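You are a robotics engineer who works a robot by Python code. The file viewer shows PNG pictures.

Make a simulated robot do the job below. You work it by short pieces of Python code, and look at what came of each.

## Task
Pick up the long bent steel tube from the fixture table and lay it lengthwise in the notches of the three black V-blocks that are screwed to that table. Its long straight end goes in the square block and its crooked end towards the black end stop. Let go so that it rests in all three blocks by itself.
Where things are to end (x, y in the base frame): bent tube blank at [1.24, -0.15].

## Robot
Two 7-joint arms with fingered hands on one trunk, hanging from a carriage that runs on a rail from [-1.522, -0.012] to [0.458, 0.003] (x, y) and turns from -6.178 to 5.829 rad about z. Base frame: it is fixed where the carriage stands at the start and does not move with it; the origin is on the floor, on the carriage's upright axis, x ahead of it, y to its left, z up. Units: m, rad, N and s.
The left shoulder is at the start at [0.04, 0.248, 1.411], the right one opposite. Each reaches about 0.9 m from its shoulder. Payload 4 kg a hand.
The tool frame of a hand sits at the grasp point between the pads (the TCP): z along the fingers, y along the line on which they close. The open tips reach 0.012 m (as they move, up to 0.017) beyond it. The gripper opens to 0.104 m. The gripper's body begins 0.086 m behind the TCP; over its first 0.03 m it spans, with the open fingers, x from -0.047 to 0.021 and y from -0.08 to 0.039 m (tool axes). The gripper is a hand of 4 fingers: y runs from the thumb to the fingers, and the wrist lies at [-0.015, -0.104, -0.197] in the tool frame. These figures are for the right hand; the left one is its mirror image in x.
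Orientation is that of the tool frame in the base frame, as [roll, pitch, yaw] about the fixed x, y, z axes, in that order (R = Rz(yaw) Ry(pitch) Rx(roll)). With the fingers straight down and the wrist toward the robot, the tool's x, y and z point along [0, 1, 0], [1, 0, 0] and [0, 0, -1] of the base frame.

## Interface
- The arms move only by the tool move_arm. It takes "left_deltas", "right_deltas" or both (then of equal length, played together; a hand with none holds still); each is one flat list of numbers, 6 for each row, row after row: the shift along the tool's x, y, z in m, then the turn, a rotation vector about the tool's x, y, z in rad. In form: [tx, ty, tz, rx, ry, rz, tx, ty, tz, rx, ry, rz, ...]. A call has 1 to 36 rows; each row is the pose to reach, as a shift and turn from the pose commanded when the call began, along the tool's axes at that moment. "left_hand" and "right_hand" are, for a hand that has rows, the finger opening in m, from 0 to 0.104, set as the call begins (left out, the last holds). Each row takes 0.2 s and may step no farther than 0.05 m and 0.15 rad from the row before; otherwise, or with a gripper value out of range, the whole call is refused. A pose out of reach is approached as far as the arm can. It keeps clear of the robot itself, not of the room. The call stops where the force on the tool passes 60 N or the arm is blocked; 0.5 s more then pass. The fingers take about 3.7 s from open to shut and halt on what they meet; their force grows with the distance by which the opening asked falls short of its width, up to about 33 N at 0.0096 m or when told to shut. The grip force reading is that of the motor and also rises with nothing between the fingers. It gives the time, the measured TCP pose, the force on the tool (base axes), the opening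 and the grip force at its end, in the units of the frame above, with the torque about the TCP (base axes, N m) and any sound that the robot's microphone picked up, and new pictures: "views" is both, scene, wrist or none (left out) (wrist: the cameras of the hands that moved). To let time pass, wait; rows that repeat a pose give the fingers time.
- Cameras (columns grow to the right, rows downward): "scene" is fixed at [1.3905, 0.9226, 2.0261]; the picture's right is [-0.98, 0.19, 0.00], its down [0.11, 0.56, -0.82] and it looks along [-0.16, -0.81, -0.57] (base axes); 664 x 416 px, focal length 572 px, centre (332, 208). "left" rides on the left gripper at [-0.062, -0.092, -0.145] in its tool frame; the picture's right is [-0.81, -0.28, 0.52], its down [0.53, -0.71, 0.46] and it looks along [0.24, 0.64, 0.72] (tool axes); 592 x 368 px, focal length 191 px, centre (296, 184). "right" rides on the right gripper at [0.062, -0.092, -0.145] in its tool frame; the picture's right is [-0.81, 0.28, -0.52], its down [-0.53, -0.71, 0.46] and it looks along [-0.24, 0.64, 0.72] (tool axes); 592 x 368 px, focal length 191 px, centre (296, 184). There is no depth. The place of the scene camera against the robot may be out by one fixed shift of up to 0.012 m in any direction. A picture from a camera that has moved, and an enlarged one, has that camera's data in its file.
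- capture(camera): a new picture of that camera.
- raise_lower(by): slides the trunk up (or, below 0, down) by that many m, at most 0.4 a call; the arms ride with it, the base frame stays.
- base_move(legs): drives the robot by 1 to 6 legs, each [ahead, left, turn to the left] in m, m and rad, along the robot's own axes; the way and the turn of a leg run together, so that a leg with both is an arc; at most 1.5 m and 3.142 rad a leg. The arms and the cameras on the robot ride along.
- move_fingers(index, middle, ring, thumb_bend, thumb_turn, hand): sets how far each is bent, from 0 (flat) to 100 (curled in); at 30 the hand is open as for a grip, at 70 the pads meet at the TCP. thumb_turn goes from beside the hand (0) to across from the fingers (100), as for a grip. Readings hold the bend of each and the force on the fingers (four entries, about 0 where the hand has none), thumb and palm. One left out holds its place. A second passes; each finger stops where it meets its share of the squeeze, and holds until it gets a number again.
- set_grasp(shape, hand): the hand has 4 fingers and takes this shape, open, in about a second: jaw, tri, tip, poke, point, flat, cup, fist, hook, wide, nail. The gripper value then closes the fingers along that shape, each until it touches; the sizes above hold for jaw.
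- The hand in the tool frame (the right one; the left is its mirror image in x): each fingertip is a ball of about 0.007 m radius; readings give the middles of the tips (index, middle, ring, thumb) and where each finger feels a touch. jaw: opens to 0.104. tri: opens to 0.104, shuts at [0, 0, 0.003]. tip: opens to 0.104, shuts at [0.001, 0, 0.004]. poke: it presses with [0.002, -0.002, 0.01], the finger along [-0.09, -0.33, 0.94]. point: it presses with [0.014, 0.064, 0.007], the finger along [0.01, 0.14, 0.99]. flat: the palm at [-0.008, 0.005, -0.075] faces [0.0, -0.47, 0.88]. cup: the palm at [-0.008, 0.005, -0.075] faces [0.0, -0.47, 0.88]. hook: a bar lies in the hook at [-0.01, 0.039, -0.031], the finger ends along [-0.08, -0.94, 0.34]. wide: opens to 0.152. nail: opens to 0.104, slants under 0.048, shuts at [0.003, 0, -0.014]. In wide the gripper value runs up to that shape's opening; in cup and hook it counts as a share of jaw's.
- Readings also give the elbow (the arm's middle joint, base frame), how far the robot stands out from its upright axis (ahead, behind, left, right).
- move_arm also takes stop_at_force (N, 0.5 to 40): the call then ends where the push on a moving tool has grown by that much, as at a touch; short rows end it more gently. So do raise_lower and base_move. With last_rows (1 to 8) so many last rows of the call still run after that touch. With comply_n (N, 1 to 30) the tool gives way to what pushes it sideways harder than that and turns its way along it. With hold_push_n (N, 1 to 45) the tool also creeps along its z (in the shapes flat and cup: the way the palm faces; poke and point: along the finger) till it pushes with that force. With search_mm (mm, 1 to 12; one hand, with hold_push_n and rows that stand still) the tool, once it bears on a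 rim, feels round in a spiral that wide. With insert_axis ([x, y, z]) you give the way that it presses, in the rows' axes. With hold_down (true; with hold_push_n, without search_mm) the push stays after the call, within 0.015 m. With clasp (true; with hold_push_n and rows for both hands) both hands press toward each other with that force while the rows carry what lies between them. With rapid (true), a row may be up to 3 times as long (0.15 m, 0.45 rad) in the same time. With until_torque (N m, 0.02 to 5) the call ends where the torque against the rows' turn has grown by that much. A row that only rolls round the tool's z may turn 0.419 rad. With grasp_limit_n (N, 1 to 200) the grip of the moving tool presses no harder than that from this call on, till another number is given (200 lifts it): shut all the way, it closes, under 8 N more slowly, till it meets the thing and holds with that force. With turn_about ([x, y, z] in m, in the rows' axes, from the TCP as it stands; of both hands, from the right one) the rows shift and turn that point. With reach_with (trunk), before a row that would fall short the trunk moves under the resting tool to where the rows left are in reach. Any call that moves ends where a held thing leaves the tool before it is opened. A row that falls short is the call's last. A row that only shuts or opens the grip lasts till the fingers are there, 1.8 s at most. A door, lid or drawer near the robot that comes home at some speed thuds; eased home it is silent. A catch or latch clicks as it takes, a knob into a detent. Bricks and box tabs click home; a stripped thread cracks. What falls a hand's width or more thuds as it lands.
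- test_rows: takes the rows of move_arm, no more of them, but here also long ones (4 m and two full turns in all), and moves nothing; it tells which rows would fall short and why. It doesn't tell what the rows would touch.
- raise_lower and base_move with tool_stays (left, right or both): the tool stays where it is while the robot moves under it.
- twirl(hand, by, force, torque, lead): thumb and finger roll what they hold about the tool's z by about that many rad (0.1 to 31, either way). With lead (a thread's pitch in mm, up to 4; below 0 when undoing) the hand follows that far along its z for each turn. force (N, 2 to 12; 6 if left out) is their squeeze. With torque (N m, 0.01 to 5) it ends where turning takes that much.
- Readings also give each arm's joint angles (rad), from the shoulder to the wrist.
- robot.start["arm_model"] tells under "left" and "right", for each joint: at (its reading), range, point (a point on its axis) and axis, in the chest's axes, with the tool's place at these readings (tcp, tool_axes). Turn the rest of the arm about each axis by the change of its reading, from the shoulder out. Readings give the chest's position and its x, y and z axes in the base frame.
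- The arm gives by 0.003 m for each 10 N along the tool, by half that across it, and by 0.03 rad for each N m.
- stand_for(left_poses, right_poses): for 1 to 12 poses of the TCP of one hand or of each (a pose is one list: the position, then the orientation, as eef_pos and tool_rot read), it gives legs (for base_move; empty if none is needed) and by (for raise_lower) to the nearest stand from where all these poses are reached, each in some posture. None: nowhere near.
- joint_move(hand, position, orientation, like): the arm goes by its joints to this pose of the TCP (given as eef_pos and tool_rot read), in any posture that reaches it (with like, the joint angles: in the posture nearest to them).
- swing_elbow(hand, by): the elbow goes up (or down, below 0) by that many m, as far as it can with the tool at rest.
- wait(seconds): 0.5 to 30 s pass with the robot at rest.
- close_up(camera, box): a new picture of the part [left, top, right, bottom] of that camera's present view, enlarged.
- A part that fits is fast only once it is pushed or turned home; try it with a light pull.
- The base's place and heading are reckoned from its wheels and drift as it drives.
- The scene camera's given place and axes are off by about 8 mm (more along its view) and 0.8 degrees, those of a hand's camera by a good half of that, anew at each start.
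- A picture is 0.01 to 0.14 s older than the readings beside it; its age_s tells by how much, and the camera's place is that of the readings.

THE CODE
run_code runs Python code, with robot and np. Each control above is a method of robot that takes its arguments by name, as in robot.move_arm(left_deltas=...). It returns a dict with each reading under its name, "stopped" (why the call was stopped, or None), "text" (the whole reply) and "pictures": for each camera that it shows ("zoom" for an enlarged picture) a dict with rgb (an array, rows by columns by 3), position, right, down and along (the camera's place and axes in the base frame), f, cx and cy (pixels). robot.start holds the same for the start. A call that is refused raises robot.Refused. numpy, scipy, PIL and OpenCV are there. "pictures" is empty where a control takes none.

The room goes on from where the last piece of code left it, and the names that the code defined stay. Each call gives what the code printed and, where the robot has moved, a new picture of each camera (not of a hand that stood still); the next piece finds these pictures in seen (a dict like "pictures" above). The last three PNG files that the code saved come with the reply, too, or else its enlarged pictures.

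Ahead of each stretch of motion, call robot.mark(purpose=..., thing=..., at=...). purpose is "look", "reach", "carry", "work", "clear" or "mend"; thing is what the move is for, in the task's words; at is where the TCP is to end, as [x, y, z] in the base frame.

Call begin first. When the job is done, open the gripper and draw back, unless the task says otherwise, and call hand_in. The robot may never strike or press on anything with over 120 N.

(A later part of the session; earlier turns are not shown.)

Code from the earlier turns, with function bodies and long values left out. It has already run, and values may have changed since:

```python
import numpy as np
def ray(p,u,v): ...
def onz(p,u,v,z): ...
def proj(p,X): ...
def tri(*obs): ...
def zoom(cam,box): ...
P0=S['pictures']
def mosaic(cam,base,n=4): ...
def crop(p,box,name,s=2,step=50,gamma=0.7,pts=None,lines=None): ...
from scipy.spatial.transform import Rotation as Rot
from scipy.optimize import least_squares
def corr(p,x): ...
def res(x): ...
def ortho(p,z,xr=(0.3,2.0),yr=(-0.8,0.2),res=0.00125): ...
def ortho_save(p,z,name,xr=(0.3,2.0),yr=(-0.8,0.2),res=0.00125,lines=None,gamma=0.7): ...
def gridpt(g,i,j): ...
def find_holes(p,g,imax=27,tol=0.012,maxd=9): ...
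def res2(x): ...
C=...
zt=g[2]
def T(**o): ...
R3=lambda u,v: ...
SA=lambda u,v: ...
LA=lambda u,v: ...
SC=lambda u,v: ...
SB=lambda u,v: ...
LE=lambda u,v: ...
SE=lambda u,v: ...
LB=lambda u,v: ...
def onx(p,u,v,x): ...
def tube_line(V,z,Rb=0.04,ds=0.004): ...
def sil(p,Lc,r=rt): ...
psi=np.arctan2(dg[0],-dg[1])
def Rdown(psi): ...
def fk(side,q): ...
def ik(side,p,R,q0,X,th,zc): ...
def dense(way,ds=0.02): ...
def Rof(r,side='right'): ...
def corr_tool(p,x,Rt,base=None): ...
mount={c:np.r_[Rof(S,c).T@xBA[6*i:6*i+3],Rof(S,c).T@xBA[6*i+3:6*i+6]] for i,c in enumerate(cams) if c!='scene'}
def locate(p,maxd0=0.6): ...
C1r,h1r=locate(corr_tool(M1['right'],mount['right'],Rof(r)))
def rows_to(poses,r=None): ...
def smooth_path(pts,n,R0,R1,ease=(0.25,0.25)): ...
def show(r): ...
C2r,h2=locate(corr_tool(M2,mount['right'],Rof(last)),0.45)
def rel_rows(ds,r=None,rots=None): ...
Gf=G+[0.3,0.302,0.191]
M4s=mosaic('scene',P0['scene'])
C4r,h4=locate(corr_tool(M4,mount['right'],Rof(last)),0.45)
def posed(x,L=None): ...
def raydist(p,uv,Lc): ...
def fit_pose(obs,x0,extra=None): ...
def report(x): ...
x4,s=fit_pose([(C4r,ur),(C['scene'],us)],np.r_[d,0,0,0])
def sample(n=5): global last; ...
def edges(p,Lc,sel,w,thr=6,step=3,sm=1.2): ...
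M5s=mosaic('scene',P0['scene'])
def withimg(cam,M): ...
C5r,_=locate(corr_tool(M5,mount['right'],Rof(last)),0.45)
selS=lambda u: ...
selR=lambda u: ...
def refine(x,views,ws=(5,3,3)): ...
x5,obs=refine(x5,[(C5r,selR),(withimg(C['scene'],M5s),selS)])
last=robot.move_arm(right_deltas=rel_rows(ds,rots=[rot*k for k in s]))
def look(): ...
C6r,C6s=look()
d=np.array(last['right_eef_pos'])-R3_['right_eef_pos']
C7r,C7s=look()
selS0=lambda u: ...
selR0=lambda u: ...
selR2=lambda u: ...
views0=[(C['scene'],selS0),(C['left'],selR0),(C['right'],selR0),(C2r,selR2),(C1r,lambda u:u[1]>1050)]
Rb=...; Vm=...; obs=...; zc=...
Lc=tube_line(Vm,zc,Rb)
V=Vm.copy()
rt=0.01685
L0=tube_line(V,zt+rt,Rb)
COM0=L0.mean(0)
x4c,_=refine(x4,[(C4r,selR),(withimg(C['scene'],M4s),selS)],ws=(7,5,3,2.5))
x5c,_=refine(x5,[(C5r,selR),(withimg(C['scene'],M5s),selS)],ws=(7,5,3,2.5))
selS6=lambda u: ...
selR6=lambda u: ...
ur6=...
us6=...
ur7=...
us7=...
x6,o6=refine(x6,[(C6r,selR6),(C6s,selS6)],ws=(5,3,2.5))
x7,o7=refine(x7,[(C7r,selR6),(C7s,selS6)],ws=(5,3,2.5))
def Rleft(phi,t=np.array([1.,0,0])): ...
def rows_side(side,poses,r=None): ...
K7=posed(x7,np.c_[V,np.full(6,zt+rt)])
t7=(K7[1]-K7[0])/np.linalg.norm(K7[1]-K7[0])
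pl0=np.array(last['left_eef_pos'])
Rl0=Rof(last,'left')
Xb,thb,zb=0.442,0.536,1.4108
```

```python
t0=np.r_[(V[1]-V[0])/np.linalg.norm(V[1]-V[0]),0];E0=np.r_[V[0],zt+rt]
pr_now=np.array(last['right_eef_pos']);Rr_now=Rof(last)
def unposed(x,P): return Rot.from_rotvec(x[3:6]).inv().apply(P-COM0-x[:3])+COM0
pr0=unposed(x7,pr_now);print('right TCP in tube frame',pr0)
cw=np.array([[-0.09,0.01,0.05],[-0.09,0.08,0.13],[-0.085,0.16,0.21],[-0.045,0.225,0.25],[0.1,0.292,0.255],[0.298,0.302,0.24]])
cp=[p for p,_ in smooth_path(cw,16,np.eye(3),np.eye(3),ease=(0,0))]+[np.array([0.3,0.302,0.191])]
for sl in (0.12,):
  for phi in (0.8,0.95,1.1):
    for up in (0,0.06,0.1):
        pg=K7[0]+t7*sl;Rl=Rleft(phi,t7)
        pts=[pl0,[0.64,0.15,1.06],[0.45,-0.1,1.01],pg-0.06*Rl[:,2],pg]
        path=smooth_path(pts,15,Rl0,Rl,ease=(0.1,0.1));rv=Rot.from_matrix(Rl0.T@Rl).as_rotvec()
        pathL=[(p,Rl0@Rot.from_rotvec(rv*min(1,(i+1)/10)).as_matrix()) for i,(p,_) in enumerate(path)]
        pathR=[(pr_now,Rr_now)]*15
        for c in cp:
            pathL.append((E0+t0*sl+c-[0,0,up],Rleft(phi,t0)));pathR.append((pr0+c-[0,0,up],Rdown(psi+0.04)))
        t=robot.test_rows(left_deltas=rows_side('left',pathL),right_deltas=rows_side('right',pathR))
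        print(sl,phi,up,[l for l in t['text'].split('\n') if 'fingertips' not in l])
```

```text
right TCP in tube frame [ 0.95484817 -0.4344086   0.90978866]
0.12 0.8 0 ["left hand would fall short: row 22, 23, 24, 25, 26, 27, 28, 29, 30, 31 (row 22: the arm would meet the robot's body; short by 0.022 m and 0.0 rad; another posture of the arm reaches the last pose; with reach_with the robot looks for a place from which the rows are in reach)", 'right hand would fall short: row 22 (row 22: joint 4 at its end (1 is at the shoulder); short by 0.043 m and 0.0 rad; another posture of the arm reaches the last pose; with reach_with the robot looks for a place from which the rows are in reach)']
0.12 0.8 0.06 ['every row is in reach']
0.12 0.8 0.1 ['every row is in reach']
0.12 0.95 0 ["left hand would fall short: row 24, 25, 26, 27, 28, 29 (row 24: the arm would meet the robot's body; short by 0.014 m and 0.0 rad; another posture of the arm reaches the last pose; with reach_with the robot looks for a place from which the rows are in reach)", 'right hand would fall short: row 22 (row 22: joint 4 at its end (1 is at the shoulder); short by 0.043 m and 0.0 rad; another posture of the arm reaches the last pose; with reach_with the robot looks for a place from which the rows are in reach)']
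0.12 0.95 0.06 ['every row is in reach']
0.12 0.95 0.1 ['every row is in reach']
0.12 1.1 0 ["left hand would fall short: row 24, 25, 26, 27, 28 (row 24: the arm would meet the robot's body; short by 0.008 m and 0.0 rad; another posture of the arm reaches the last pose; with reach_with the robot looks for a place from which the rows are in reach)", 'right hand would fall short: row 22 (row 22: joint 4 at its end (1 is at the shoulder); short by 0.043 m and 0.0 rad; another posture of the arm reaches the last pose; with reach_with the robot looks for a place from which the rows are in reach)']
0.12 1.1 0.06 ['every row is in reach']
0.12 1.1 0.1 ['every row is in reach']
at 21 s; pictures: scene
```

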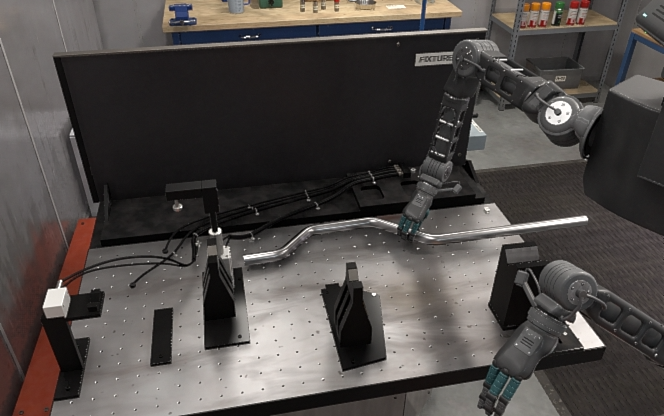

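```python
boxes={'V1':([0.650,-0.117,0.89],[0.744,-0.018,1.114]),'V2':([1.09,-0.13,0.89],[1.18,-0.03,1.108]),'V3':([1.42,-0.292,0.89],[1.51,-0.19,1.106]),
 'clamp':([1.425,-0.375,0.89],[1.485,-0.295,1.27]),'clamparm':([1.43,-0.345,1.16],[1.58,-0.30,1.27]),'stop':([1.79,-0.15,1.08],[1.85,-0.08,1.125]),'table':([0.507,-0.9,0.0],[1.86,0.09,0.899])}
def bdist(P,b): return np.linalg.norm(np.maximum(np.maximum(np.array(b[0])-P,P-np.array(b[1])),0),axis=-1)
def hand_spheres(side,p,R):
    m=1 if side=='right' else -1
    s=[([m*x,y,z],0.008) for x in(-0.04,0.017) for y in(-0.06,0,0.065) for z in(0.004,-0.06,-0.12)]
    s+=[([m*0.062,-0.092,-0.145],0.03),([-m*0.015,-0.104,-0.197],0.07),([-m*0.015,-0.06,-0.14],0.05)]
    return np.array([p+R@np.array(a) for a,_ in s]),np.array([b for _,b in s])
def clear(side,path):
    return {k:round(float(min((bdist(P,b)-r).min() for P,r in (hand_spheres(side,p,R) for p,R in path))),3) for k,b in boxes.items()}
sl=0.12;phi=0.82
pg=K7[0]+t7*sl;Rl=Rleft(phi,t7)
pre=pg-0.05*Rl[:,2]
n=26
path=smooth_path([pl0,[0.64,0.14,1.07],[0.46,-0.1,1.02],pre+[0.001,0.05,0.02],pre],n,Rl0,Rl,ease=(0.15,0.2))
rv=Rot.from_matrix(Rl0.T@Rl).as_rotvec()
w=np.minimum(1,np.minimum((np.arange(20)+0.5)/2.5,(19.5-np.arange(20))/4));k=np.r_[np.cumsum(w)/w.sum(),np.ones(n-20)]
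pathL=[(p,Rl0@Rot.from_rotvec(rv*k[i]).as_matrix()) for i,(p,_) in enumerate(path)]
print(np.linalg.norm(rv),np.linalg.norm(rv)*np.diff(k).max(),np.linalg.norm(np.diff([p for p,_ in pathL],axis=0),axis=1).max())
cl=clear('left',pathL);print(cl)
rowsL=rows_side('left',pathL)
t=robot.test_rows(left_deltas=rowsL);print(t['text'])
if t['text'].startswith('every row') and min(cl.values())>0.025:
    robot.mark(purpose='reach',thing='long straight end of the bent steel tube',at=[float(v) for v in pg])
    last=robot.move_arm(left_deltas=rowsL,left_hand=0.07)
    print(last['text'])
```

```text
2.1973383649803395 0.1307939502964489 0.043098206064141484
{'V1': 0.045, 'V2': 0.344, 'V3': 0.665, 'clamp': 0.715, 'clamparm': 0.722, 'stop': 0.88, 'table': 0.045}
every row is in reach
left fingertips at the last pose, as now bent (base frame): [[0.42, -0.377, 1.021], [0.437, -0.378, 1.02], [0.454, -0.376, 1.024], [0.425, -0.297, 0.936]]
time_s: 26.3
left_eef_pos: [0.4243, -0.3361, 0.9786]
left_tool_rot: [2.32, 0.02, -0.003]
left_force: [-1.3, -0.5, 1.0]
left_wrist_torque: [-0.01, -0.03, 0.02]
left_gripper_width: 0.0679
left_grip_force: 0.1
left_shape: jaw
left_bend: [43.0, 43.0, 43.0, 45.0, 99.0]
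left_finger forces: [0.0, 0.0, 0.0, 0.0, 0.0, 0.0]
left_fingertips: [[-0.0065, 0.0436, 0.0046], [0.0111, 0.0419, 0.004], [0.0265, 0.0436, 0.0003], [0.0001, -0.0433, 0.0027]]
left_joint angles: [-0.269, 0.072, -1.574, 1.55, 1.251, -0.51, -1.552]
left_elbow: [0.2802, 0.1881, 1.0955]
right_eef_pos: [0.8643, -0.4237, 0.9261]
right_tool_rot: [3.075, 0.138, 2.389]
right_force: [0.1, 0.8, -12.3]
right_wrist_torque: [0.03, 0.11, 0.04]
right_gripper_width: 0.0215
right_grip_force: 33.0
right_shape: jaw
right_bend: [62.0, 61.0, 61.0, 60.0, 100.0]
right_finger forces: [15.4, 10.3, 5.3, 0.1, 29.0, 0.0]
right_fingertips: [[0.007, 0.0179, 0.0024], [-0.0112, 0.0194, 0.004], [-0.0276, 0.0206, 0.0006], [0.0008, -0.0201, 0.0033]]
right_touch: [[0.0068, 0.0151, 0.0013], [-0.0116, 0.0149, 0.0013], [-0.027, 0.0158, -0.0003], [0.0, -0.0159, -0.0003]]
right_joint angles: [0.702, 1.904, -2.121, 1.826, 1.192, 0.56, -0.108]
right_elbow: [0.7106, -0.495, 1.4623]
left joints allow a turn about the tool's z of: [0.873, -1.222]
trunk travel left (down, up): [-0.533, 0.23]
robot x, y, heading: [0.4446, 0.0017, 0.536]
stands out: [0.279, 0.22, 0.315, 0.654]
chest position: [0.442, 0.003, 1.4109]
chest axes: [[0.8599, 0.5105, -0.0003], [-0.5105, 0.8599, 0.0008], [0.0006, -0.0005, 1.0]]
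at 26 s; pictures: scene, left
```

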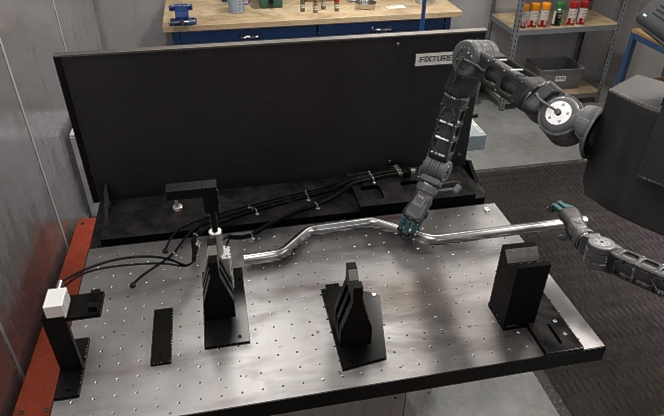

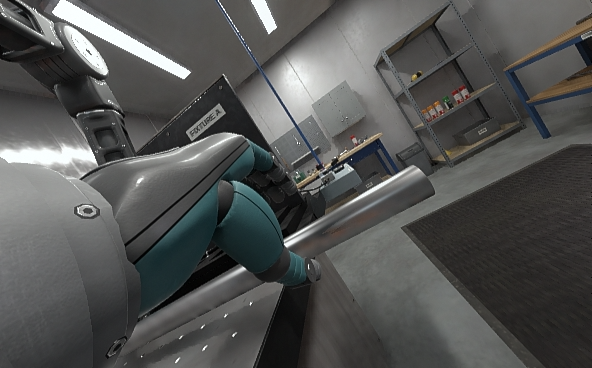

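```python
C8r,C8s=look();C8l=corr_tool(mosaic('left',P0['left']),mount['left'],Rof(last,'left'))
selS8=lambda u: not(1580<u[0]<1700) and u[0]<2180
x8,o8=refine(x7,[(C8r,selR6),(C8s,selS8)],ws=(14,10,6,4,2.5));report(x8)
tips=np.array(last['left_eef_pos'])+np.array(last['left_fingertips'])@Rof(last,'left').T
crop(C8r,[0,400,1900,1400],'a.png',s=0.7,step=100,lines=sil(C8r,posed(x8),rt),pts=o8[0][1])
crop(C8s,[850,750,2450,1150],'b.png',s=1.2,lines=sil(C8s,posed(x8),rt),pts=o8[1][1])
crop(C8l,[400,450,1900,1450],'c.png',s=0.8,step=100,lines=sil(C8l,posed(x8),rt),pts=proj(C8l,tips))
```

```text
holes 53 rms 0.32 corr [-0.001   0.0011 -0.0001 -0.0003 -0.0005 -0.0014]
n [21, 104] median 0.55
pose [-0.0889  0.0099  0.015   0.1028  0.0228  0.0157]
[[ 0.3073 -0.3702  0.9492]
 [ 0.8174 -0.374   0.9367]
 [ 0.9607 -0.529   0.9173]
 [ 1.1768 -0.5243  0.9127]
 [ 1.2789 -0.4069  0.9223]
 [ 1.3928 -0.404   0.9199]]
at 26 s; pictures: a.png, b.png, c.png
```

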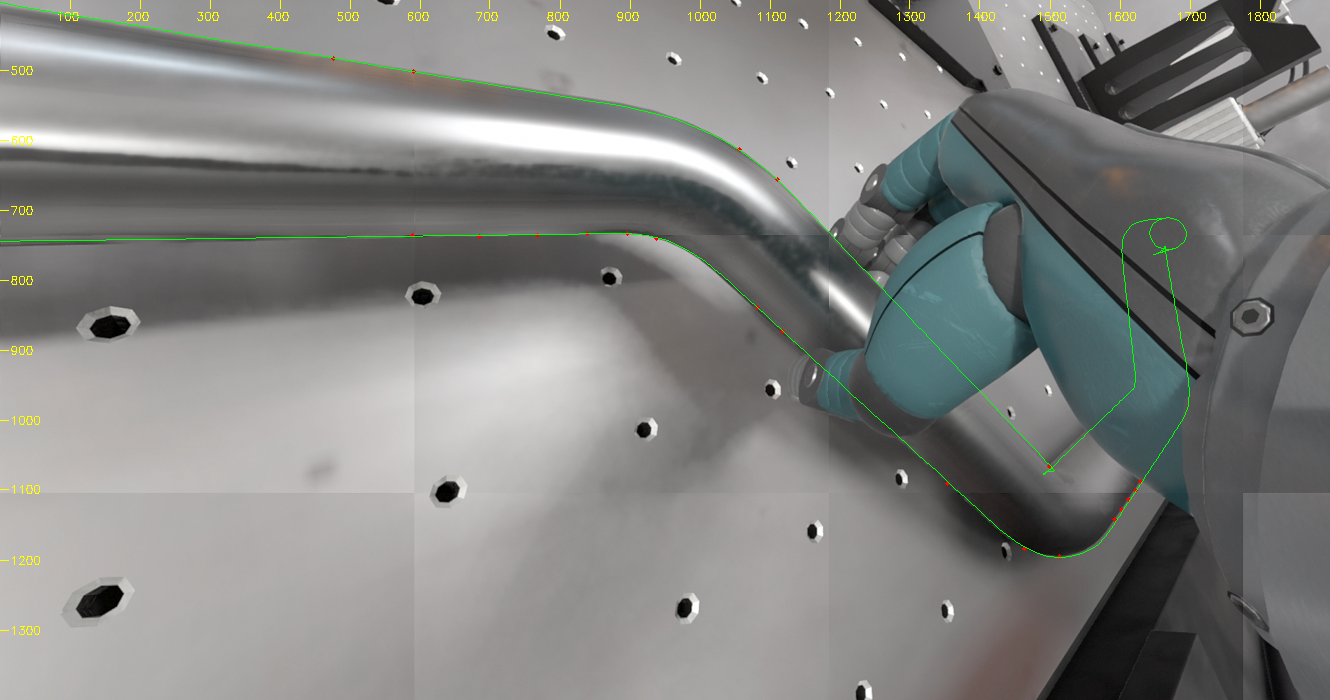

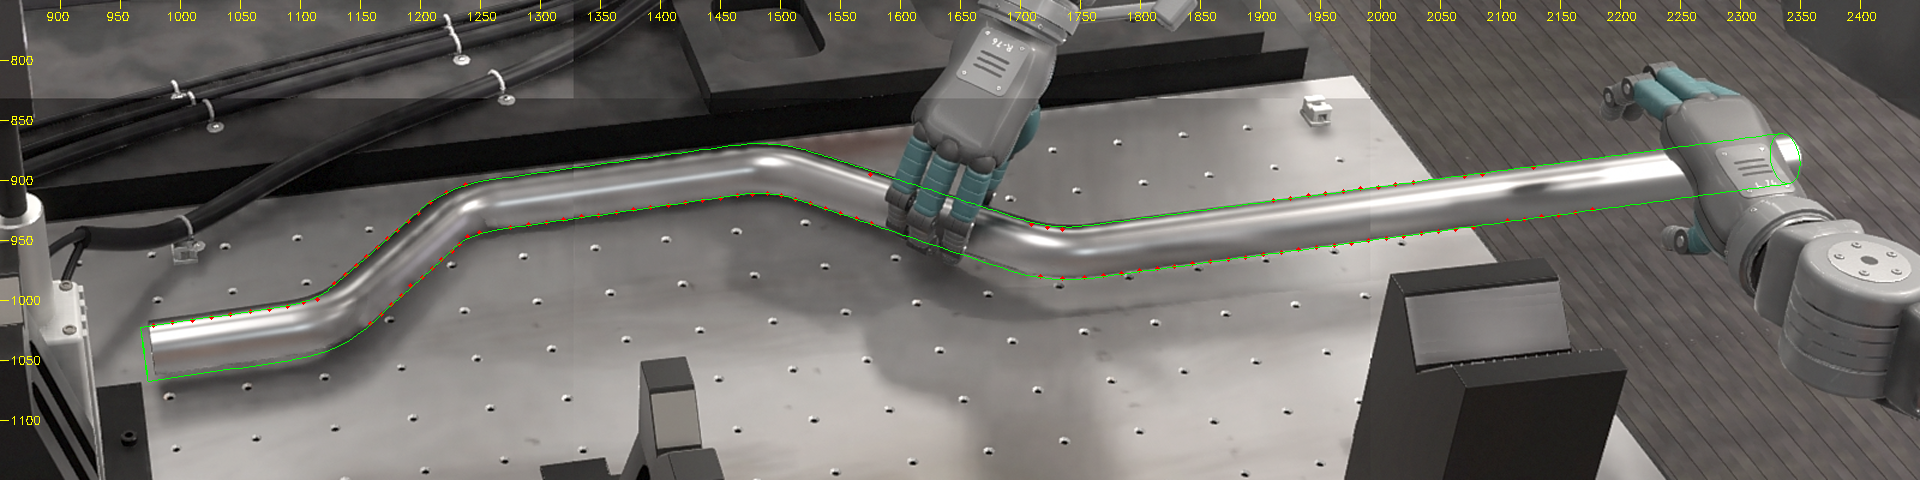

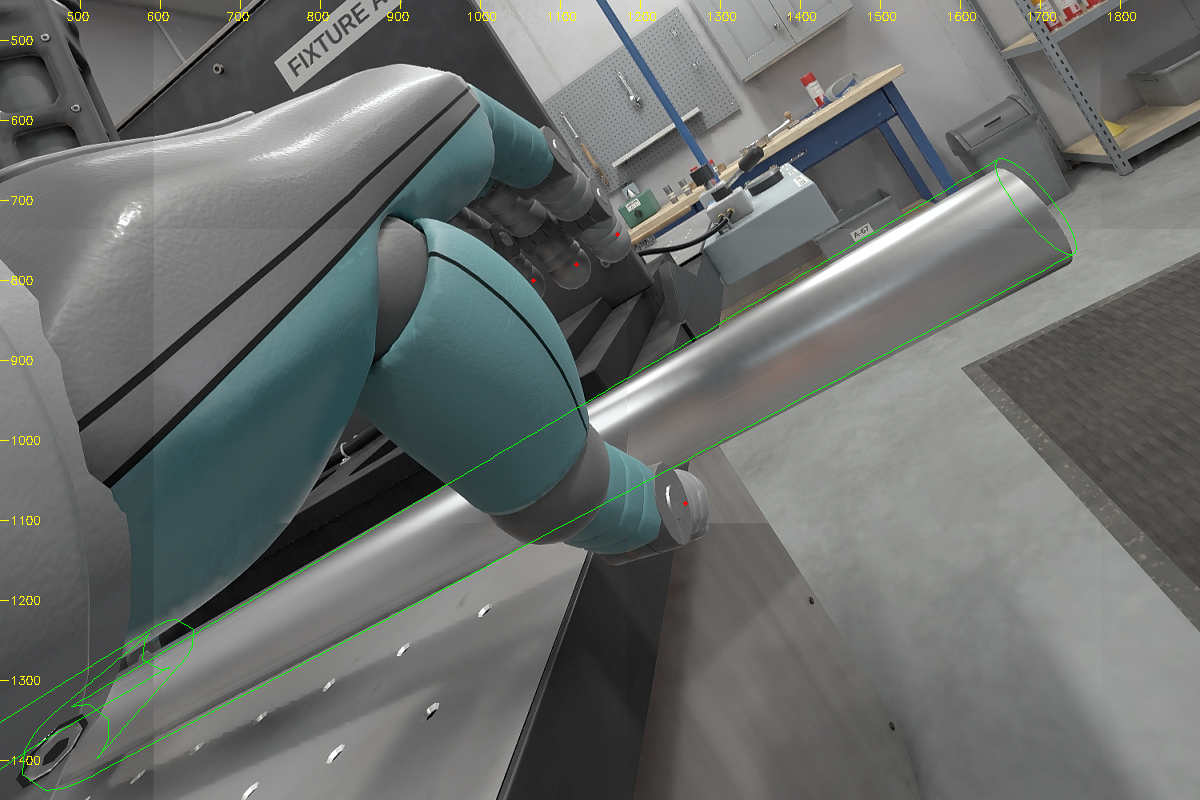

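```python
def show2(r):
    print('stopped',r['stopped'],'t',r['time_s'],'chest',r['chest position'],[ (k,r[k]) for k in r if 'sound' in k])
    for s_ in('left','right'):
        print(s_,{k[len(s_)+1:]:r[k] for k in r if k.startswith(s_+'_')})
pgl=np.array([0.4255,-0.372,0.945])+0.004*Rl[:,2]
p0=np.array(last['left_eef_pos'])
robot.mark(purpose='reach',thing='long straight end of the bent steel tube',at=[float(v) for v in pgl])
last=robot.move_arm(left_deltas=rows_side('left',[(p0+(pgl-p0)*k,Rl) for k in(0.2,0.55,0.85,1)]),left_hand=0.055)
show2(last)
if last['stopped'] is None and np.linalg.norm(np.array(last['left_eef_pos'])-pgl)<0.004:
    last=robot.move_arm(left_deltas=[0.0]*6,left_hand=0.0)
    show2(last)
```

```text
stopped None t 27.5 chest [0.4421, 0.003, 1.4109] []
left {'eef_pos': [0.4286, -0.3732, 0.9441], 'tool_rot': [2.317, 0.02, -0.001], 'force': [0.3, 0.0, 0.6], 'wrist_torque': [-0.01, 0.01, 0.01], 'gripper_width': 0.0542, 'grip_force': 0.1, 'shape': 'jaw', 'bend': [49.0, 49.0, 49.0, 50.0, 100.0], 'finger forces': [0.1, 0.0, 0.0, 0.0, 0.1, 0.1], 'fingertips': [[-0.0059, 0.0343, 0.0037], [0.0104, 0.0353, 0.0045], [0.0268, 0.0346, 0.0006], [0.0002, -0.0359, 0.0024]], 'joint angles': [-0.297, -0.065, -1.557, 1.288, 1.45, -0.494, -1.813], 'elbow': [0.2969, 0.1424, 1.1036]}
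right {'eef_pos': [0.8645, -0.4238, 0.9261], 'tool_rot': [3.075, 0.138, 2.389], 'force': [0.7, 0.7, -13.3], 'wrist_torque': [-0.02, 0.12, 0.04], 'gripper_width': 0.0215, 'grip_force': 32.5, 'shape': 'jaw', 'bend': [62.0, 61.0, 61.0, 60.0, 100.0], 'finger forces': [16.1, 10.1, 5.1, 0.0, 29.4, 0.0], 'fingertips': [[0.0096, 0.0184, 0.0038], [-0.0107, 0.0186, 0.0043], [-0.0273, 0.0188, 0.0006], [0.0008, -0.0201, 0.0033]], 'touch': [[0.0097, 0.0145, 0.0001], [-0.0104, 0.0152, 0.0019], [-0.0268, 0.0156, 0.0001], [0.0012, -0.0156, -0.0005]], 'joint angles': [0.702, 1.904, -2.121, 1.826, 1.192, 0.56, -0.108], 'elbow': [0.7106, -0.495, 1.4623]}
at 28 s; pictures: scene, left
```

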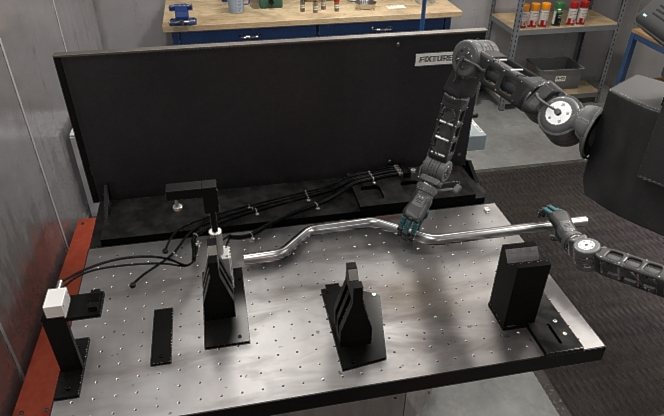

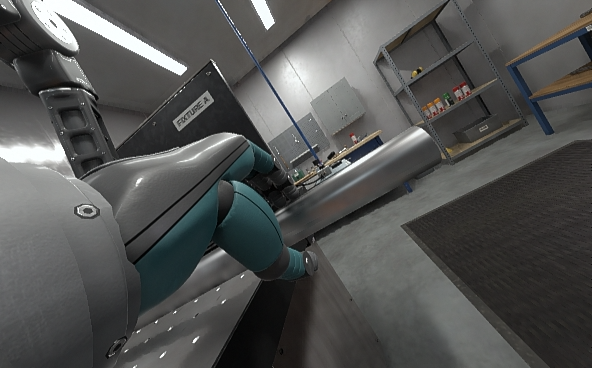

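```python
last=robot.move_arm(left_deltas=[0.0]*6,left_hand=0.0)
show2(last)
```

```text
stopped None t 30.2 chest [0.442, 0.0031, 1.4109] []
left {'eef_pos': [0.4289, -0.3732, 0.9439], 'tool_rot': [2.32, 0.014, -0.005], 'force': [-0.9, 0.2, 0.2], 'mean force': [-0.18, -0.08, 0.48], 'wrist_torque': [0.04, -0.15, -0.14], 'gripper_width': 0.0224, 'grip_force': 33.2, 'shape': 'jaw', 'bend': [62.0, 62.0, 61.0, 58.0, 100.0], 'finger forces': [17.7, 9.1, 4.8, 0.0, 29.5, 0.1], 'fingertips': [[-0.0017, 0.018, 0.0022], [0.011, 0.0178, 0.0041], [0.028, 0.0202, -0.0005], [0.0006, -0.0218, 0.0021]], 'touch': [[-0.002, 0.0141, 0.0024], [0.0104, 0.0149, 0.0021], [0.0281, 0.0151, -0.0013], [0.0009, -0.0179, 0.001]], 'joint angles': [-0.293, -0.066, -1.559, 1.288, 1.447, -0.497, -1.813], 'elbow': [0.2992, 0.1444, 1.101]}
right {'eef_pos': [0.8648, -0.4242, 0.9263], 'tool_rot': [3.077, 0.131, 2.384], 'force': [1.9, 0.7, -14.1], 'mean force': [0.44, 0.07, -13.54], 'wrist_torque': [0.01, 0.1, 0.14], 'gripper_width': 0.0216, 'grip_force': 32.6, 'shape': 'jaw', 'bend': [62.0, 61.0, 61.0, 60.0, 100.0], 'finger forces': [16.0, 11.4, 5.4, 0.0, 29.8, 0.0], 'fingertips': [[0.0064, 0.0181, 0.0043], [-0.0093, 0.0192, 0.0042], [-0.0268, 0.0188, -0.0004], [0.0008, -0.0201, 0.0033]], 'touch': [[0.0047, 0.0147, 0.0011], [-0.0096, 0.0146, 0.0027], [-0.0263, 0.0154, 0.0002], [-0.0002, -0.0158, -0.0003]], 'joint angles': [0.698, 1.906, -2.115, 1.824, 1.187, 0.557, -0.098], 'elbow': [0.7106, -0.495, 1.4623]}
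at 30 s; pictures: scene, left
```

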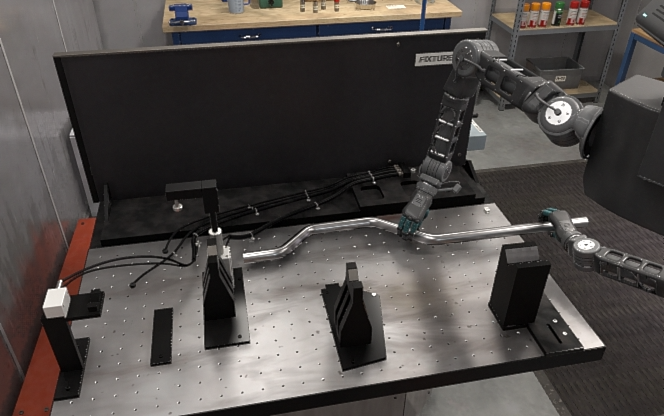

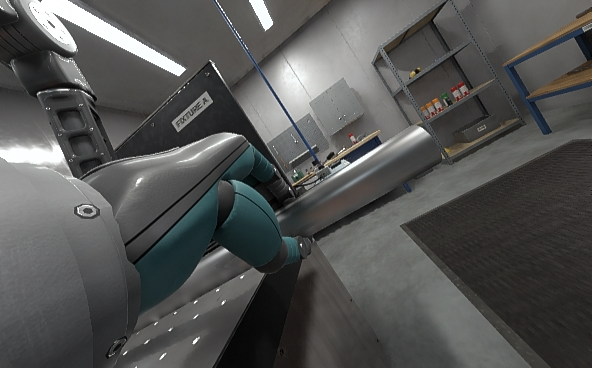

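```python
robot.mark(purpose='carry',thing='long bent steel tube',at=[float(v) for v in Gf])
Rprev=last
last=robot.raise_lower(by=0.085)
show2(last)
C9r,C9s=look();C9l=corr_tool(mosaic('left',P0['left']),mount['left'],Rof(last,'left'))
x9=x7+np.r_[np.array(last['right_eef_pos'])-pr_now,0,0,0]
def selscene(r):
    a=proj(C['scene'],r['right_eef_pos']);b=proj(C['scene'],r['left_eef_pos'])
    return lambda u: not(a[0]-70<u[0]<a[0]+55) and not(b[0]-80<u[0]<b[0]+110)
selL=lambda u:u[0]>1300
x9,o9=refine(x9,[(C9r,selR6),(C9s,selscene(last))],ws=(12,8,5,3,2.5));report(x9)
crop(C9r,[0,400,1900,1400],'a.png',s=0.7,step=100,lines=sil(C9r,posed(x9),rt),pts=o9[0][1])
crop(C9s,[800,650,2500,1100],'b.png',s=1.1,lines=sil(C9s,posed(x9),rt),pts=o9[1][1])
crop(C9l,[400,350,1900,1450],'c.png',s=0.7,step=100,lines=sil(C9l,posed(x9),rt))
```

```text
stopped None t 31.8 chest [0.4421, 0.0035, 1.4959] []
left {'eef_pos': [0.4267, -0.3742, 1.0281], 'tool_rot': [2.318, 0.015, -0.006], 'force': [-2.0, -0.1, 1.4], 'wrist_torque': [0.05, -0.15, -0.17], 'gripper_width': 0.0223, 'grip_force': 32.6, 'shape': 'jaw', 'bend': [62.0, 62.0, 61.0, 58.0, 100.0], 'finger forces': [18.0, 9.3, 5.0, 0.0, 29.3, 0.0], 'fingertips': [[-0.0017, 0.018, 0.0022], [0.011, 0.0178, 0.0041], [0.028, 0.0202, -0.0005], [0.0006, -0.0218, 0.0021]], 'touch': [[-0.0028, 0.0141, 0.0014], [0.01, 0.0138, 0.0023], [0.0285, 0.0149, -0.0011], [0.0013, -0.017, 0.0008]], 'joint angles': [-0.298, -0.065, -1.555, 1.29, 1.438, -0.499, -1.808], 'elbow': [0.2966, 0.143, 1.1861]}
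right {'eef_pos': [0.8651, -0.4238, 1.0106], 'tool_rot': [3.077, 0.131, 2.384], 'force': [1.6, -0.8, -14.7], 'wrist_torque': [0.02, 0.1, 0.13], 'gripper_width': 0.0216, 'grip_force': 33.3, 'shape': 'jaw', 'bend': [62.0, 61.0, 61.0, 60.0, 100.0], 'finger forces': [16.0, 11.4, 5.4, 0.1, 30.1, 0.0], 'fingertips': [[0.0064, 0.0181, 0.0043], [-0.0093, 0.0192, 0.0042], [-0.0268, 0.0188, -0.0004], [0.0008, -0.0201, 0.0033]], 'touch': [[0.0046, 0.0156, 0.0005], [-0.0105, 0.0149, 0.0017], [-0.0268, 0.0149, 0.0001], [-0.0002, -0.0163, 0.0002]], 'joint angles': [0.705, 1.902, -2.122, 1.822, 1.187, 0.557, -0.098], 'elbow': [0.7092, -0.4915, 1.548]}
holes 65 rms 0.37 corr [-0.0021  0.002  -0.0007  0.      0.0012  0.0013]
n [27, 113] median 0.52
pose [-0.0904  0.0104  0.0985  0.1357  0.0125  0.014 ]
[[ 0.3058 -0.3688  1.0291]
 [ 0.8159 -0.3736  1.0216]
 [ 0.959  -0.5283  0.9985]
 [ 1.1752 -0.524   0.9962]
 [ 1.2774 -0.4073  1.0107]
 [ 1.3914 -0.4046  1.0096]]
at 32 s; pictures: scene, right, left, a.png, b.png, c.png
```

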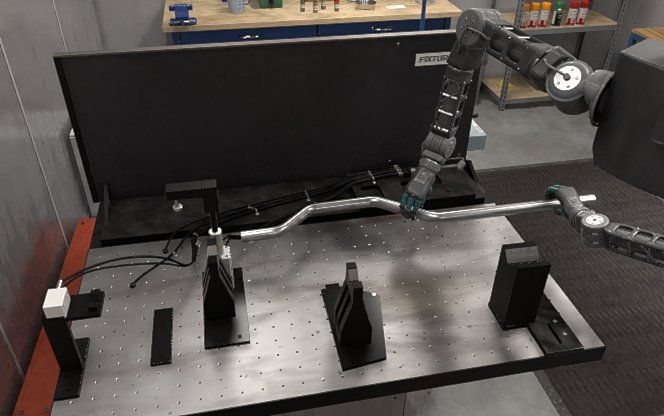

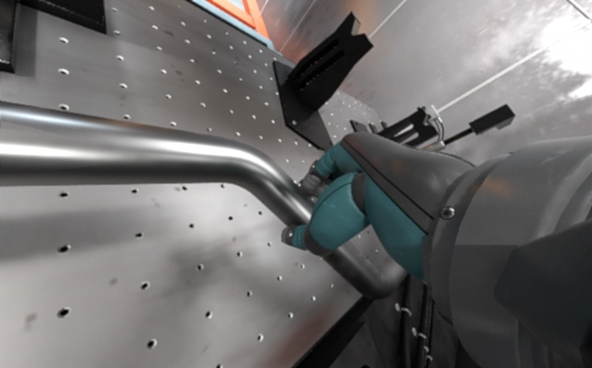

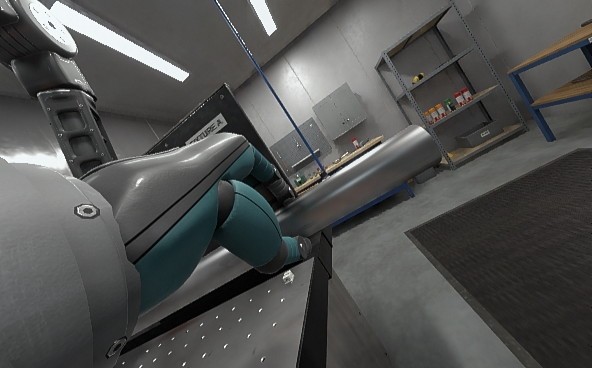

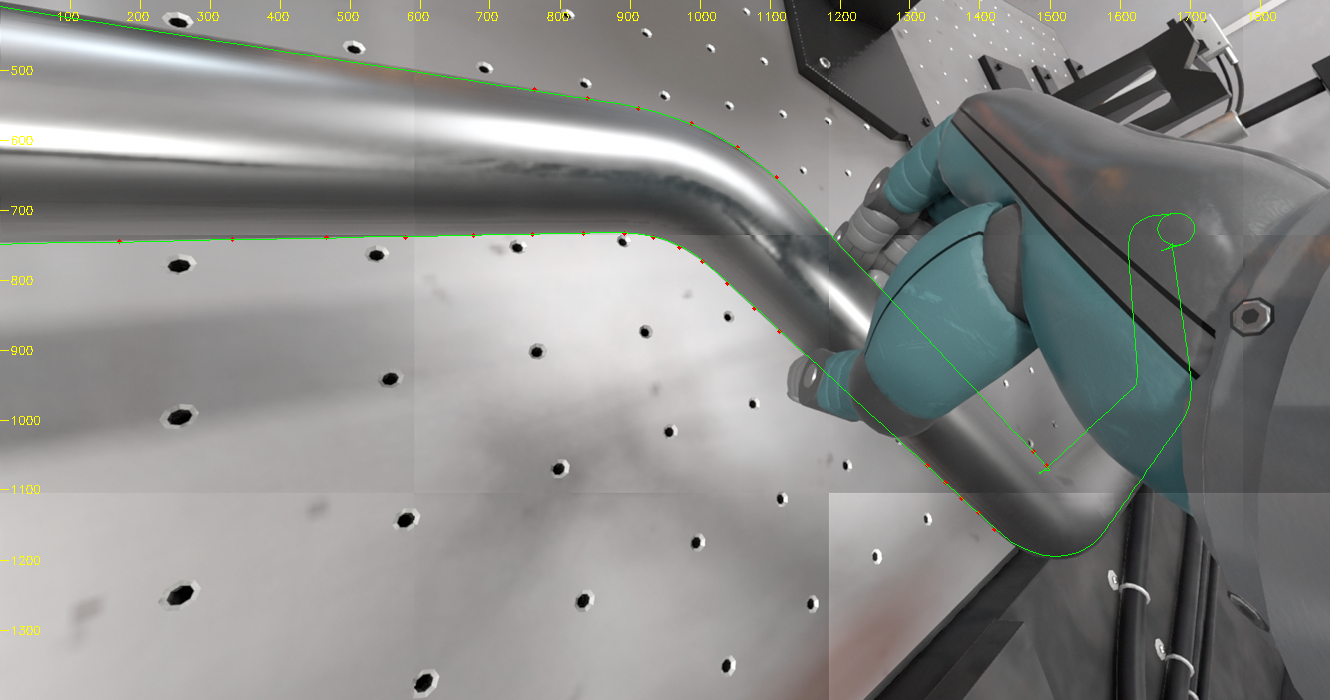

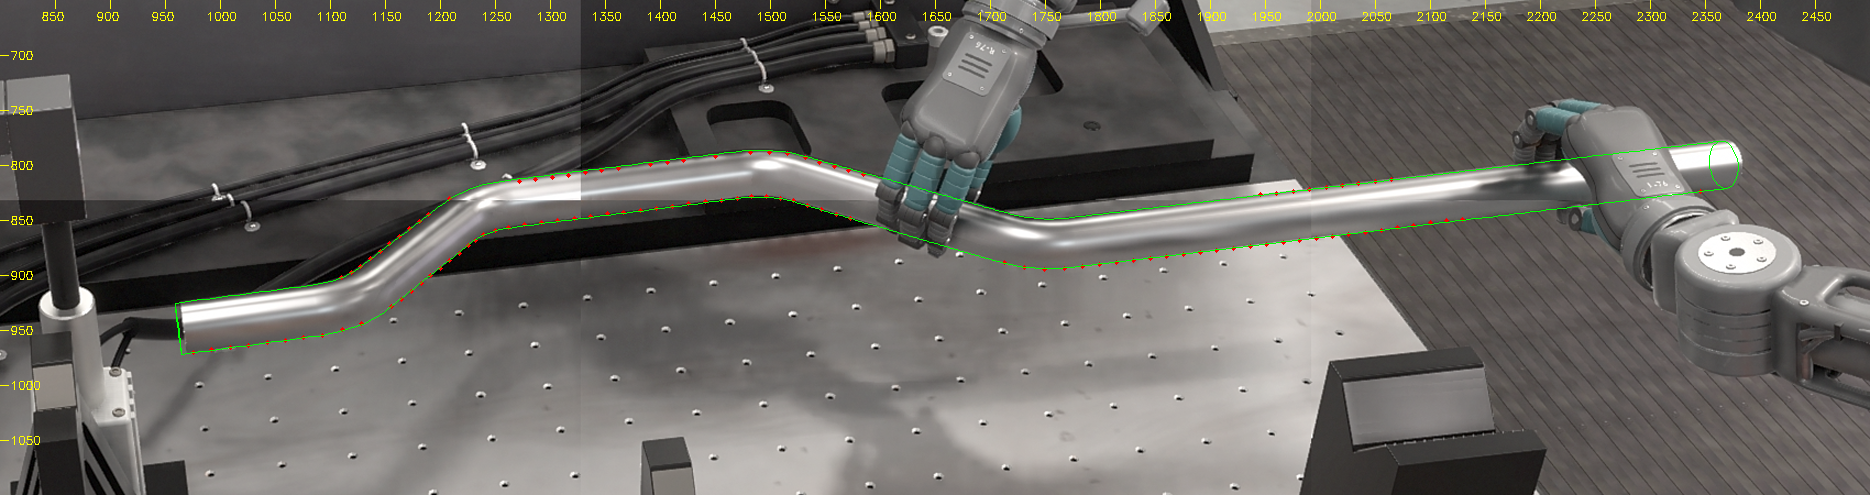

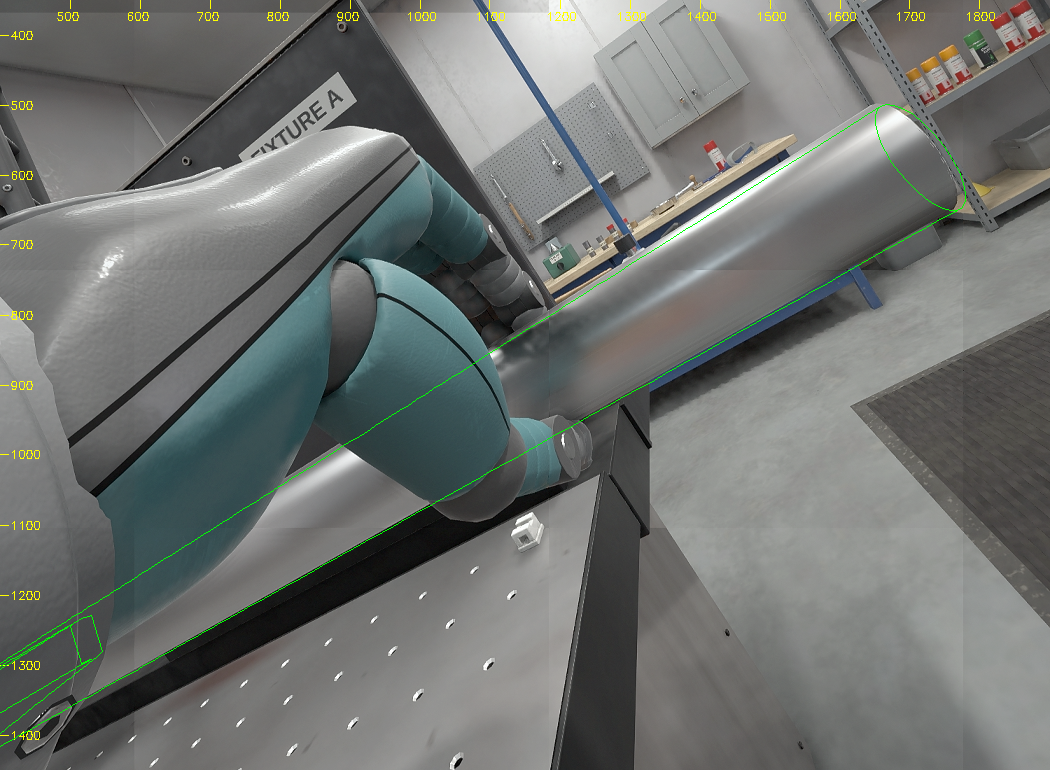

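```python
def both_rows(xs,xnow,r=None):
    r=r or last;out={};paths={}
    Rn=Rot.from_rotvec(xnow[3:]).as_matrix()
    for s_ in('left','right'):
        p=unposed(xnow,np.array(r[s_+'_eef_pos']));R=Rn.T@Rof(r,s_)
        paths[s_]=[(posed(x,p[None])[0],Rot.from_rotvec(x[3:]).as_matrix()@R) for x in xs]
        out[s_+'_deltas']=rows_side(s_,paths[s_],r)
    return out,paths
n=28
cw=np.array([x9[:3],[-0.094,0.085,0.145],[-0.088,0.16,0.208],[-0.045,0.225,0.25],[0.08,0.29,0.258],[0.22,0.302,0.255],[0.295,0.302,0.232]])
cp=[p for p,_ in smooth_path(cw,n,np.eye(3),np.eye(3),ease=(0.15,0.25))]
u=np.clip(np.arange(1,n+1)/11,0,1);k=1-u*u*(3-2*u)
xs=[np.r_[c,x9[3:]*kk] for c,kk in zip(cp,k)]
xd=[a+(b-a)*f for a,b in zip([x9]+xs[:-1],xs) for f in(0.33,0.66,1)]
print('tube',{kk:round(float(min(bdist(posed(x),b).min() for x in xd)-rt),3) for kk,b in boxes.items()})
rows,paths=both_rows(xs,x9)
for s_ in paths: print(s_,clear(s_,paths[s_]),np.linalg.norm(np.diff([p for p,_ in paths[s_]],axis=0),axis=1).max())
print(robot.test_rows(**both_rows(xs+[np.r_[0.3,0.302,0.186,0,0,0]],x9)[0])['text'])
for s_ in paths:
    q=np.array(last[s_+'_joint angles'])
    for i,(p,R) in enumerate(paths[s_]):
        q,e,el=ik(s_,p,R,q,Xb,thb,1.496)
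        if i%3==0: print(s_,i,p.round(2),q.round(2),round(e,3),el.round(2))
```

```text
tube {'V1': 0.016, 'V2': 0.022, 'V3': 0.011, 'clamp': 0.018, 'clamparm': 0.044, 'stop': 0.009, 'table': 0.081}
left {'V1': -0.003, 'V2': 0.229, 'V3': 0.571, 'clamp': 0.592, 'clamparm': 0.598, 'stop': 0.915, 'table': 0.085} 0.02853262566897818
right {'V1': 0.164, 'V2': 0.039, 'V3': 0.122, 'clamp': 0.19, 'clamparm': 0.198, 'stop': 0.458, 'table': 0.095} 0.02853262566897818
right hand would fall short: row 10, 11, 12, 29 (row 10: joint 4 at its end (1 is at the shoulder); short by 0.009 m and 0.0 rad; another posture of the arm reaches the last pose; with reach_with the robot looks for a place from which the rows are in reach)
left fingertips at the last pose, as now bent (base frame): [[0.817, -0.088, 1.115], [0.83, -0.089, 1.115], [0.847, -0.087, 1.119], [0.82, -0.064, 1.083]]
right fingertips at the last pose, as now bent (base frame): [[1.264, -0.116, 1.094], [1.275, -0.126, 1.098], [1.287, -0.137, 1.106], [1.241, -0.147, 1.097]]
left 0 [ 0.43 -0.37  1.03] [-0.3  -0.05 -1.55  1.31  1.44 -0.5  -1.81] 0.0 [0.29 0.15 1.19]
left 3 [ 0.42 -0.33  1.05] [-0.26  0.1  -1.54  1.53  1.44 -0.54 -1.75] 0.0 [0.28 0.19 1.18]
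left 6 [ 0.43 -0.25  1.1 ] [-0.21  0.31 -1.51  1.84  1.44 -0.6  -1.65] 0.0 [0.26 0.26 1.18]
left 9 [ 0.44 -0.19  1.15] [-0.15  0.47 -1.45  2.08  1.49 -0.67 -1.56] 0.0 [0.25 0.32 1.2 ]
left 12 [ 0.5  -0.13  1.17] [-0.03  0.52 -1.32  2.16  1.62 -0.76 -1.49] 0.0 [0.28 0.35 1.2 ]
left 15 [ 0.58 -0.09  1.17] [ 0.1   0.45 -1.2   2.07  1.78 -0.88 -1.46] 0.0 [0.32 0.35 1.19]
left 18 [ 0.66 -0.08  1.17] [ 0.23  0.3  -1.12  1.87  1.88 -0.97 -1.45] 0.0 [0.39 0.34 1.19]
left 21 [ 0.74 -0.08  1.17] [ 0.37  0.13 -1.07  1.59  1.95 -1.06 -1.49] 0.0 [0.45 0.31 1.2 ]
left 24 [ 0.8  -0.08  1.16] [ 0.45  0.   -1.04  1.34  1.99 -1.13 -1.58] 0.0 [0.5  0.29 1.21]
left 27 [ 0.81 -0.08  1.15] [ 0.48 -0.04 -1.03  1.24  2.   -1.16 -1.62] 0.0 [0.51 0.28 1.22]
right 0 [ 0.86 -0.42  1.01] [ 0.71  1.91 -2.12  1.85  1.21  0.54 -0.12] 0.0 [ 0.71 -0.5   1.55]
right 3 [ 0.86 -0.38  1.04] [ 0.81  2.02 -2.1   2.05  1.42  0.36 -0.41] 0.0 [ 0.68 -0.5   1.57]
right 6 [ 0.86 -0.31  1.09] [ 0.55  2.09 -1.78  2.34  2.18  0.36 -1.09] 0.001 [ 0.69 -0.49  1.61]
right 9 [ 0.88 -0.25  1.14] [ 0.25  2.15 -1.32  2.51  2.71  0.45 -1.39] 0.395 [ 0.72 -0.46  1.65]
right 12 [ 0.94 -0.19  1.17] [-0.27  2.31 -0.66  2.47  2.86  0.52 -1.12] 0.001 [ 0.8  -0.37  1.69]
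right 15 [ 1.01 -0.15  1.17] [-0.53  2.48 -0.38  2.26  2.86  0.42 -0.84] 0.0 [ 0.84 -0.29  1.7 ]
right 18 [ 1.1  -0.14  1.17] [-0.66  2.47 -0.24  1.98  2.86  0.23 -0.79] 0.0 [ 0.86 -0.28  1.67]
right 21 [ 1.18 -0.13  1.17] [-0.83  2.42 -0.08  1.65  2.84  0.03 -0.79] 0.0 [ 0.89 -0.28  1.64]
right 24 [ 1.23 -0.13  1.15] [-1.03  2.37  0.09  1.39  2.83 -0.09 -0.82] 0.0 [ 0.9  -0.27  1.59]
right 27 [ 1.25 -0.13  1.14] [-1.11  2.36  0.16  1.29  2.83 -0.14 -0.84] 0.0 [ 0.91 -0.27  1.57]
at 32 s; pictures: scene
```

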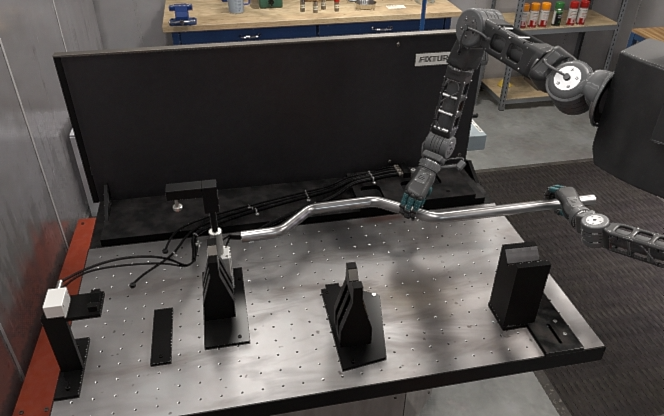

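```python
def hand_spheres(side,p,R):
    m=1 if side=='right' else -1
    s=[([m*x,y,z],0.008) for x in(-0.04,0.017) for y,z in((-0.037,-0.002),(-0.05,-0.03),(-0.06,-0.09),(0.04,0),(0.045,-0.05),(0.03,-0.12))]
    s+=[([m*0.062,-0.092,-0.145],0.03),([-m*0.015,-0.104,-0.197],0.07),([-m*0.015,-0.06,-0.14],0.05)]
    return np.array([p+R@np.array(a) for a,_ in s]),np.array([b for _,b in s])
def plan(unw,yawb,n=28):
    cw=np.array([x9[:3],[-0.092,0.07,0.15],[-0.082,0.125,0.205],[-0.03,0.185,0.245],[0.08,0.26,0.263],[0.21,0.298,0.262],[0.293,0.302,0.235]])
    cp=[p for p,_ in smooth_path(cw,n,np.eye(3),np.eye(3),ease=(0.15,0.25))]
    i=np.arange(1,n+1);sm=lambda u:(lambda v:v*v*(3-2*v))(np.clip(u,0,1))
    k=1-sm(i/11);bump=sm(i/8)*(1-sm((i-8)/13))
    xs=[np.r_[c,x9[3:]*kk+np.array([0,-0.045,yawb])*b] for c,kk,b in zip(cp,k,bump)]
    xa=xs+[np.r_[0.3,0.302,0.21,0,0,0],np.r_[0.304,0.302,0.184,0,0,0]]
    _,paths=both_rows(xa,x9)
    uw=np.r_[sm(i/14),1,1]*unw
    piv=np.array([0,0,-0.003])
    paths['right']=[(p+R@piv-R@Rot.from_rotvec([0,a,0]).as_matrix()@piv,R@Rot.from_rotvec([0,a,0]).as_matrix()) for (p,R),a in zip(paths['right'],uw)]
    return xs,paths
for unw in (0,0.1,0.2):
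    for yawb in (0.08,0.12):
        xs,paths=plan(unw,yawb)
        xd=[a+(b-a)*f for a,b in zip([x9]+xs[:-1],xs) for f in(0.33,0.66,1)]
        if unw==0:
            print('tube',{kk:round(float(min(bdist(posed(x),b).min() for x in xd)-rt),3) for kk,b in boxes.items()})
            for s_ in paths: print(s_,clear(s_,paths[s_]))
        t=robot.test_rows(**{s_+'_deltas':rows_side(s_,paths[s_]) for s_ in paths})
        print(unw,yawb,paths['right'][-1][1][:,2].round(2),[l for l in t['text'].split('\n') if 'fingertips' not in l])
```

```text
tube {'V1': 0.019, 'V2': 0.025, 'V3': 0.014, 'clamp': 0.018, 'clamparm': 0.037, 'stop': 0.012, 'table': 0.082}
left {'V1': 0.02, 'V2': 0.219, 'V3': 0.559, 'clamp': 0.589, 'clamparm': 0.596, 'stop': 0.905, 'table': 0.103}
right {'V1': 0.191, 'V2': 0.031, 'V3': 0.112, 'clamp': 0.188, 'clamparm': 0.2, 'stop': 0.466, 'table': 0.103}
0 0.08 [ 0.15 -0.18 -0.97] ['every row is in reach']
tube {'V1': 0.019, 'V2': 0.025, 'V3': 0.016, 'clamp': 0.018, 'clamparm': 0.037, 'stop': 0.012, 'table': 0.082}
left {'V1': 0.02, 'V2': 0.219, 'V3': 0.559, 'clamp': 0.589, 'clamparm': 0.596, 'stop': 0.905, 'table': 0.103}
right {'V1': 0.19, 'V2': 0.031, 'V3': 0.112, 'clamp': 0.188, 'clamparm': 0.2, 'stop': 0.466, 'table': 0.103}
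0 0.12 [ 0.15 -0.18 -0.97] ['every row is in reach']
0.1 0.08 [ 0.08 -0.11 -0.99] ['every row is in reach']
0.1 0.12 [ 0.08 -0.11 -0.99] ['every row is in reach']
0.2 0.08 [ 0.01 -0.04 -1.  ] ['every row is in reach']
0.2 0.12 [ 0.01 -0.04 -1.  ] ['every row is in reach']
at 32 s; pictures: scene
```

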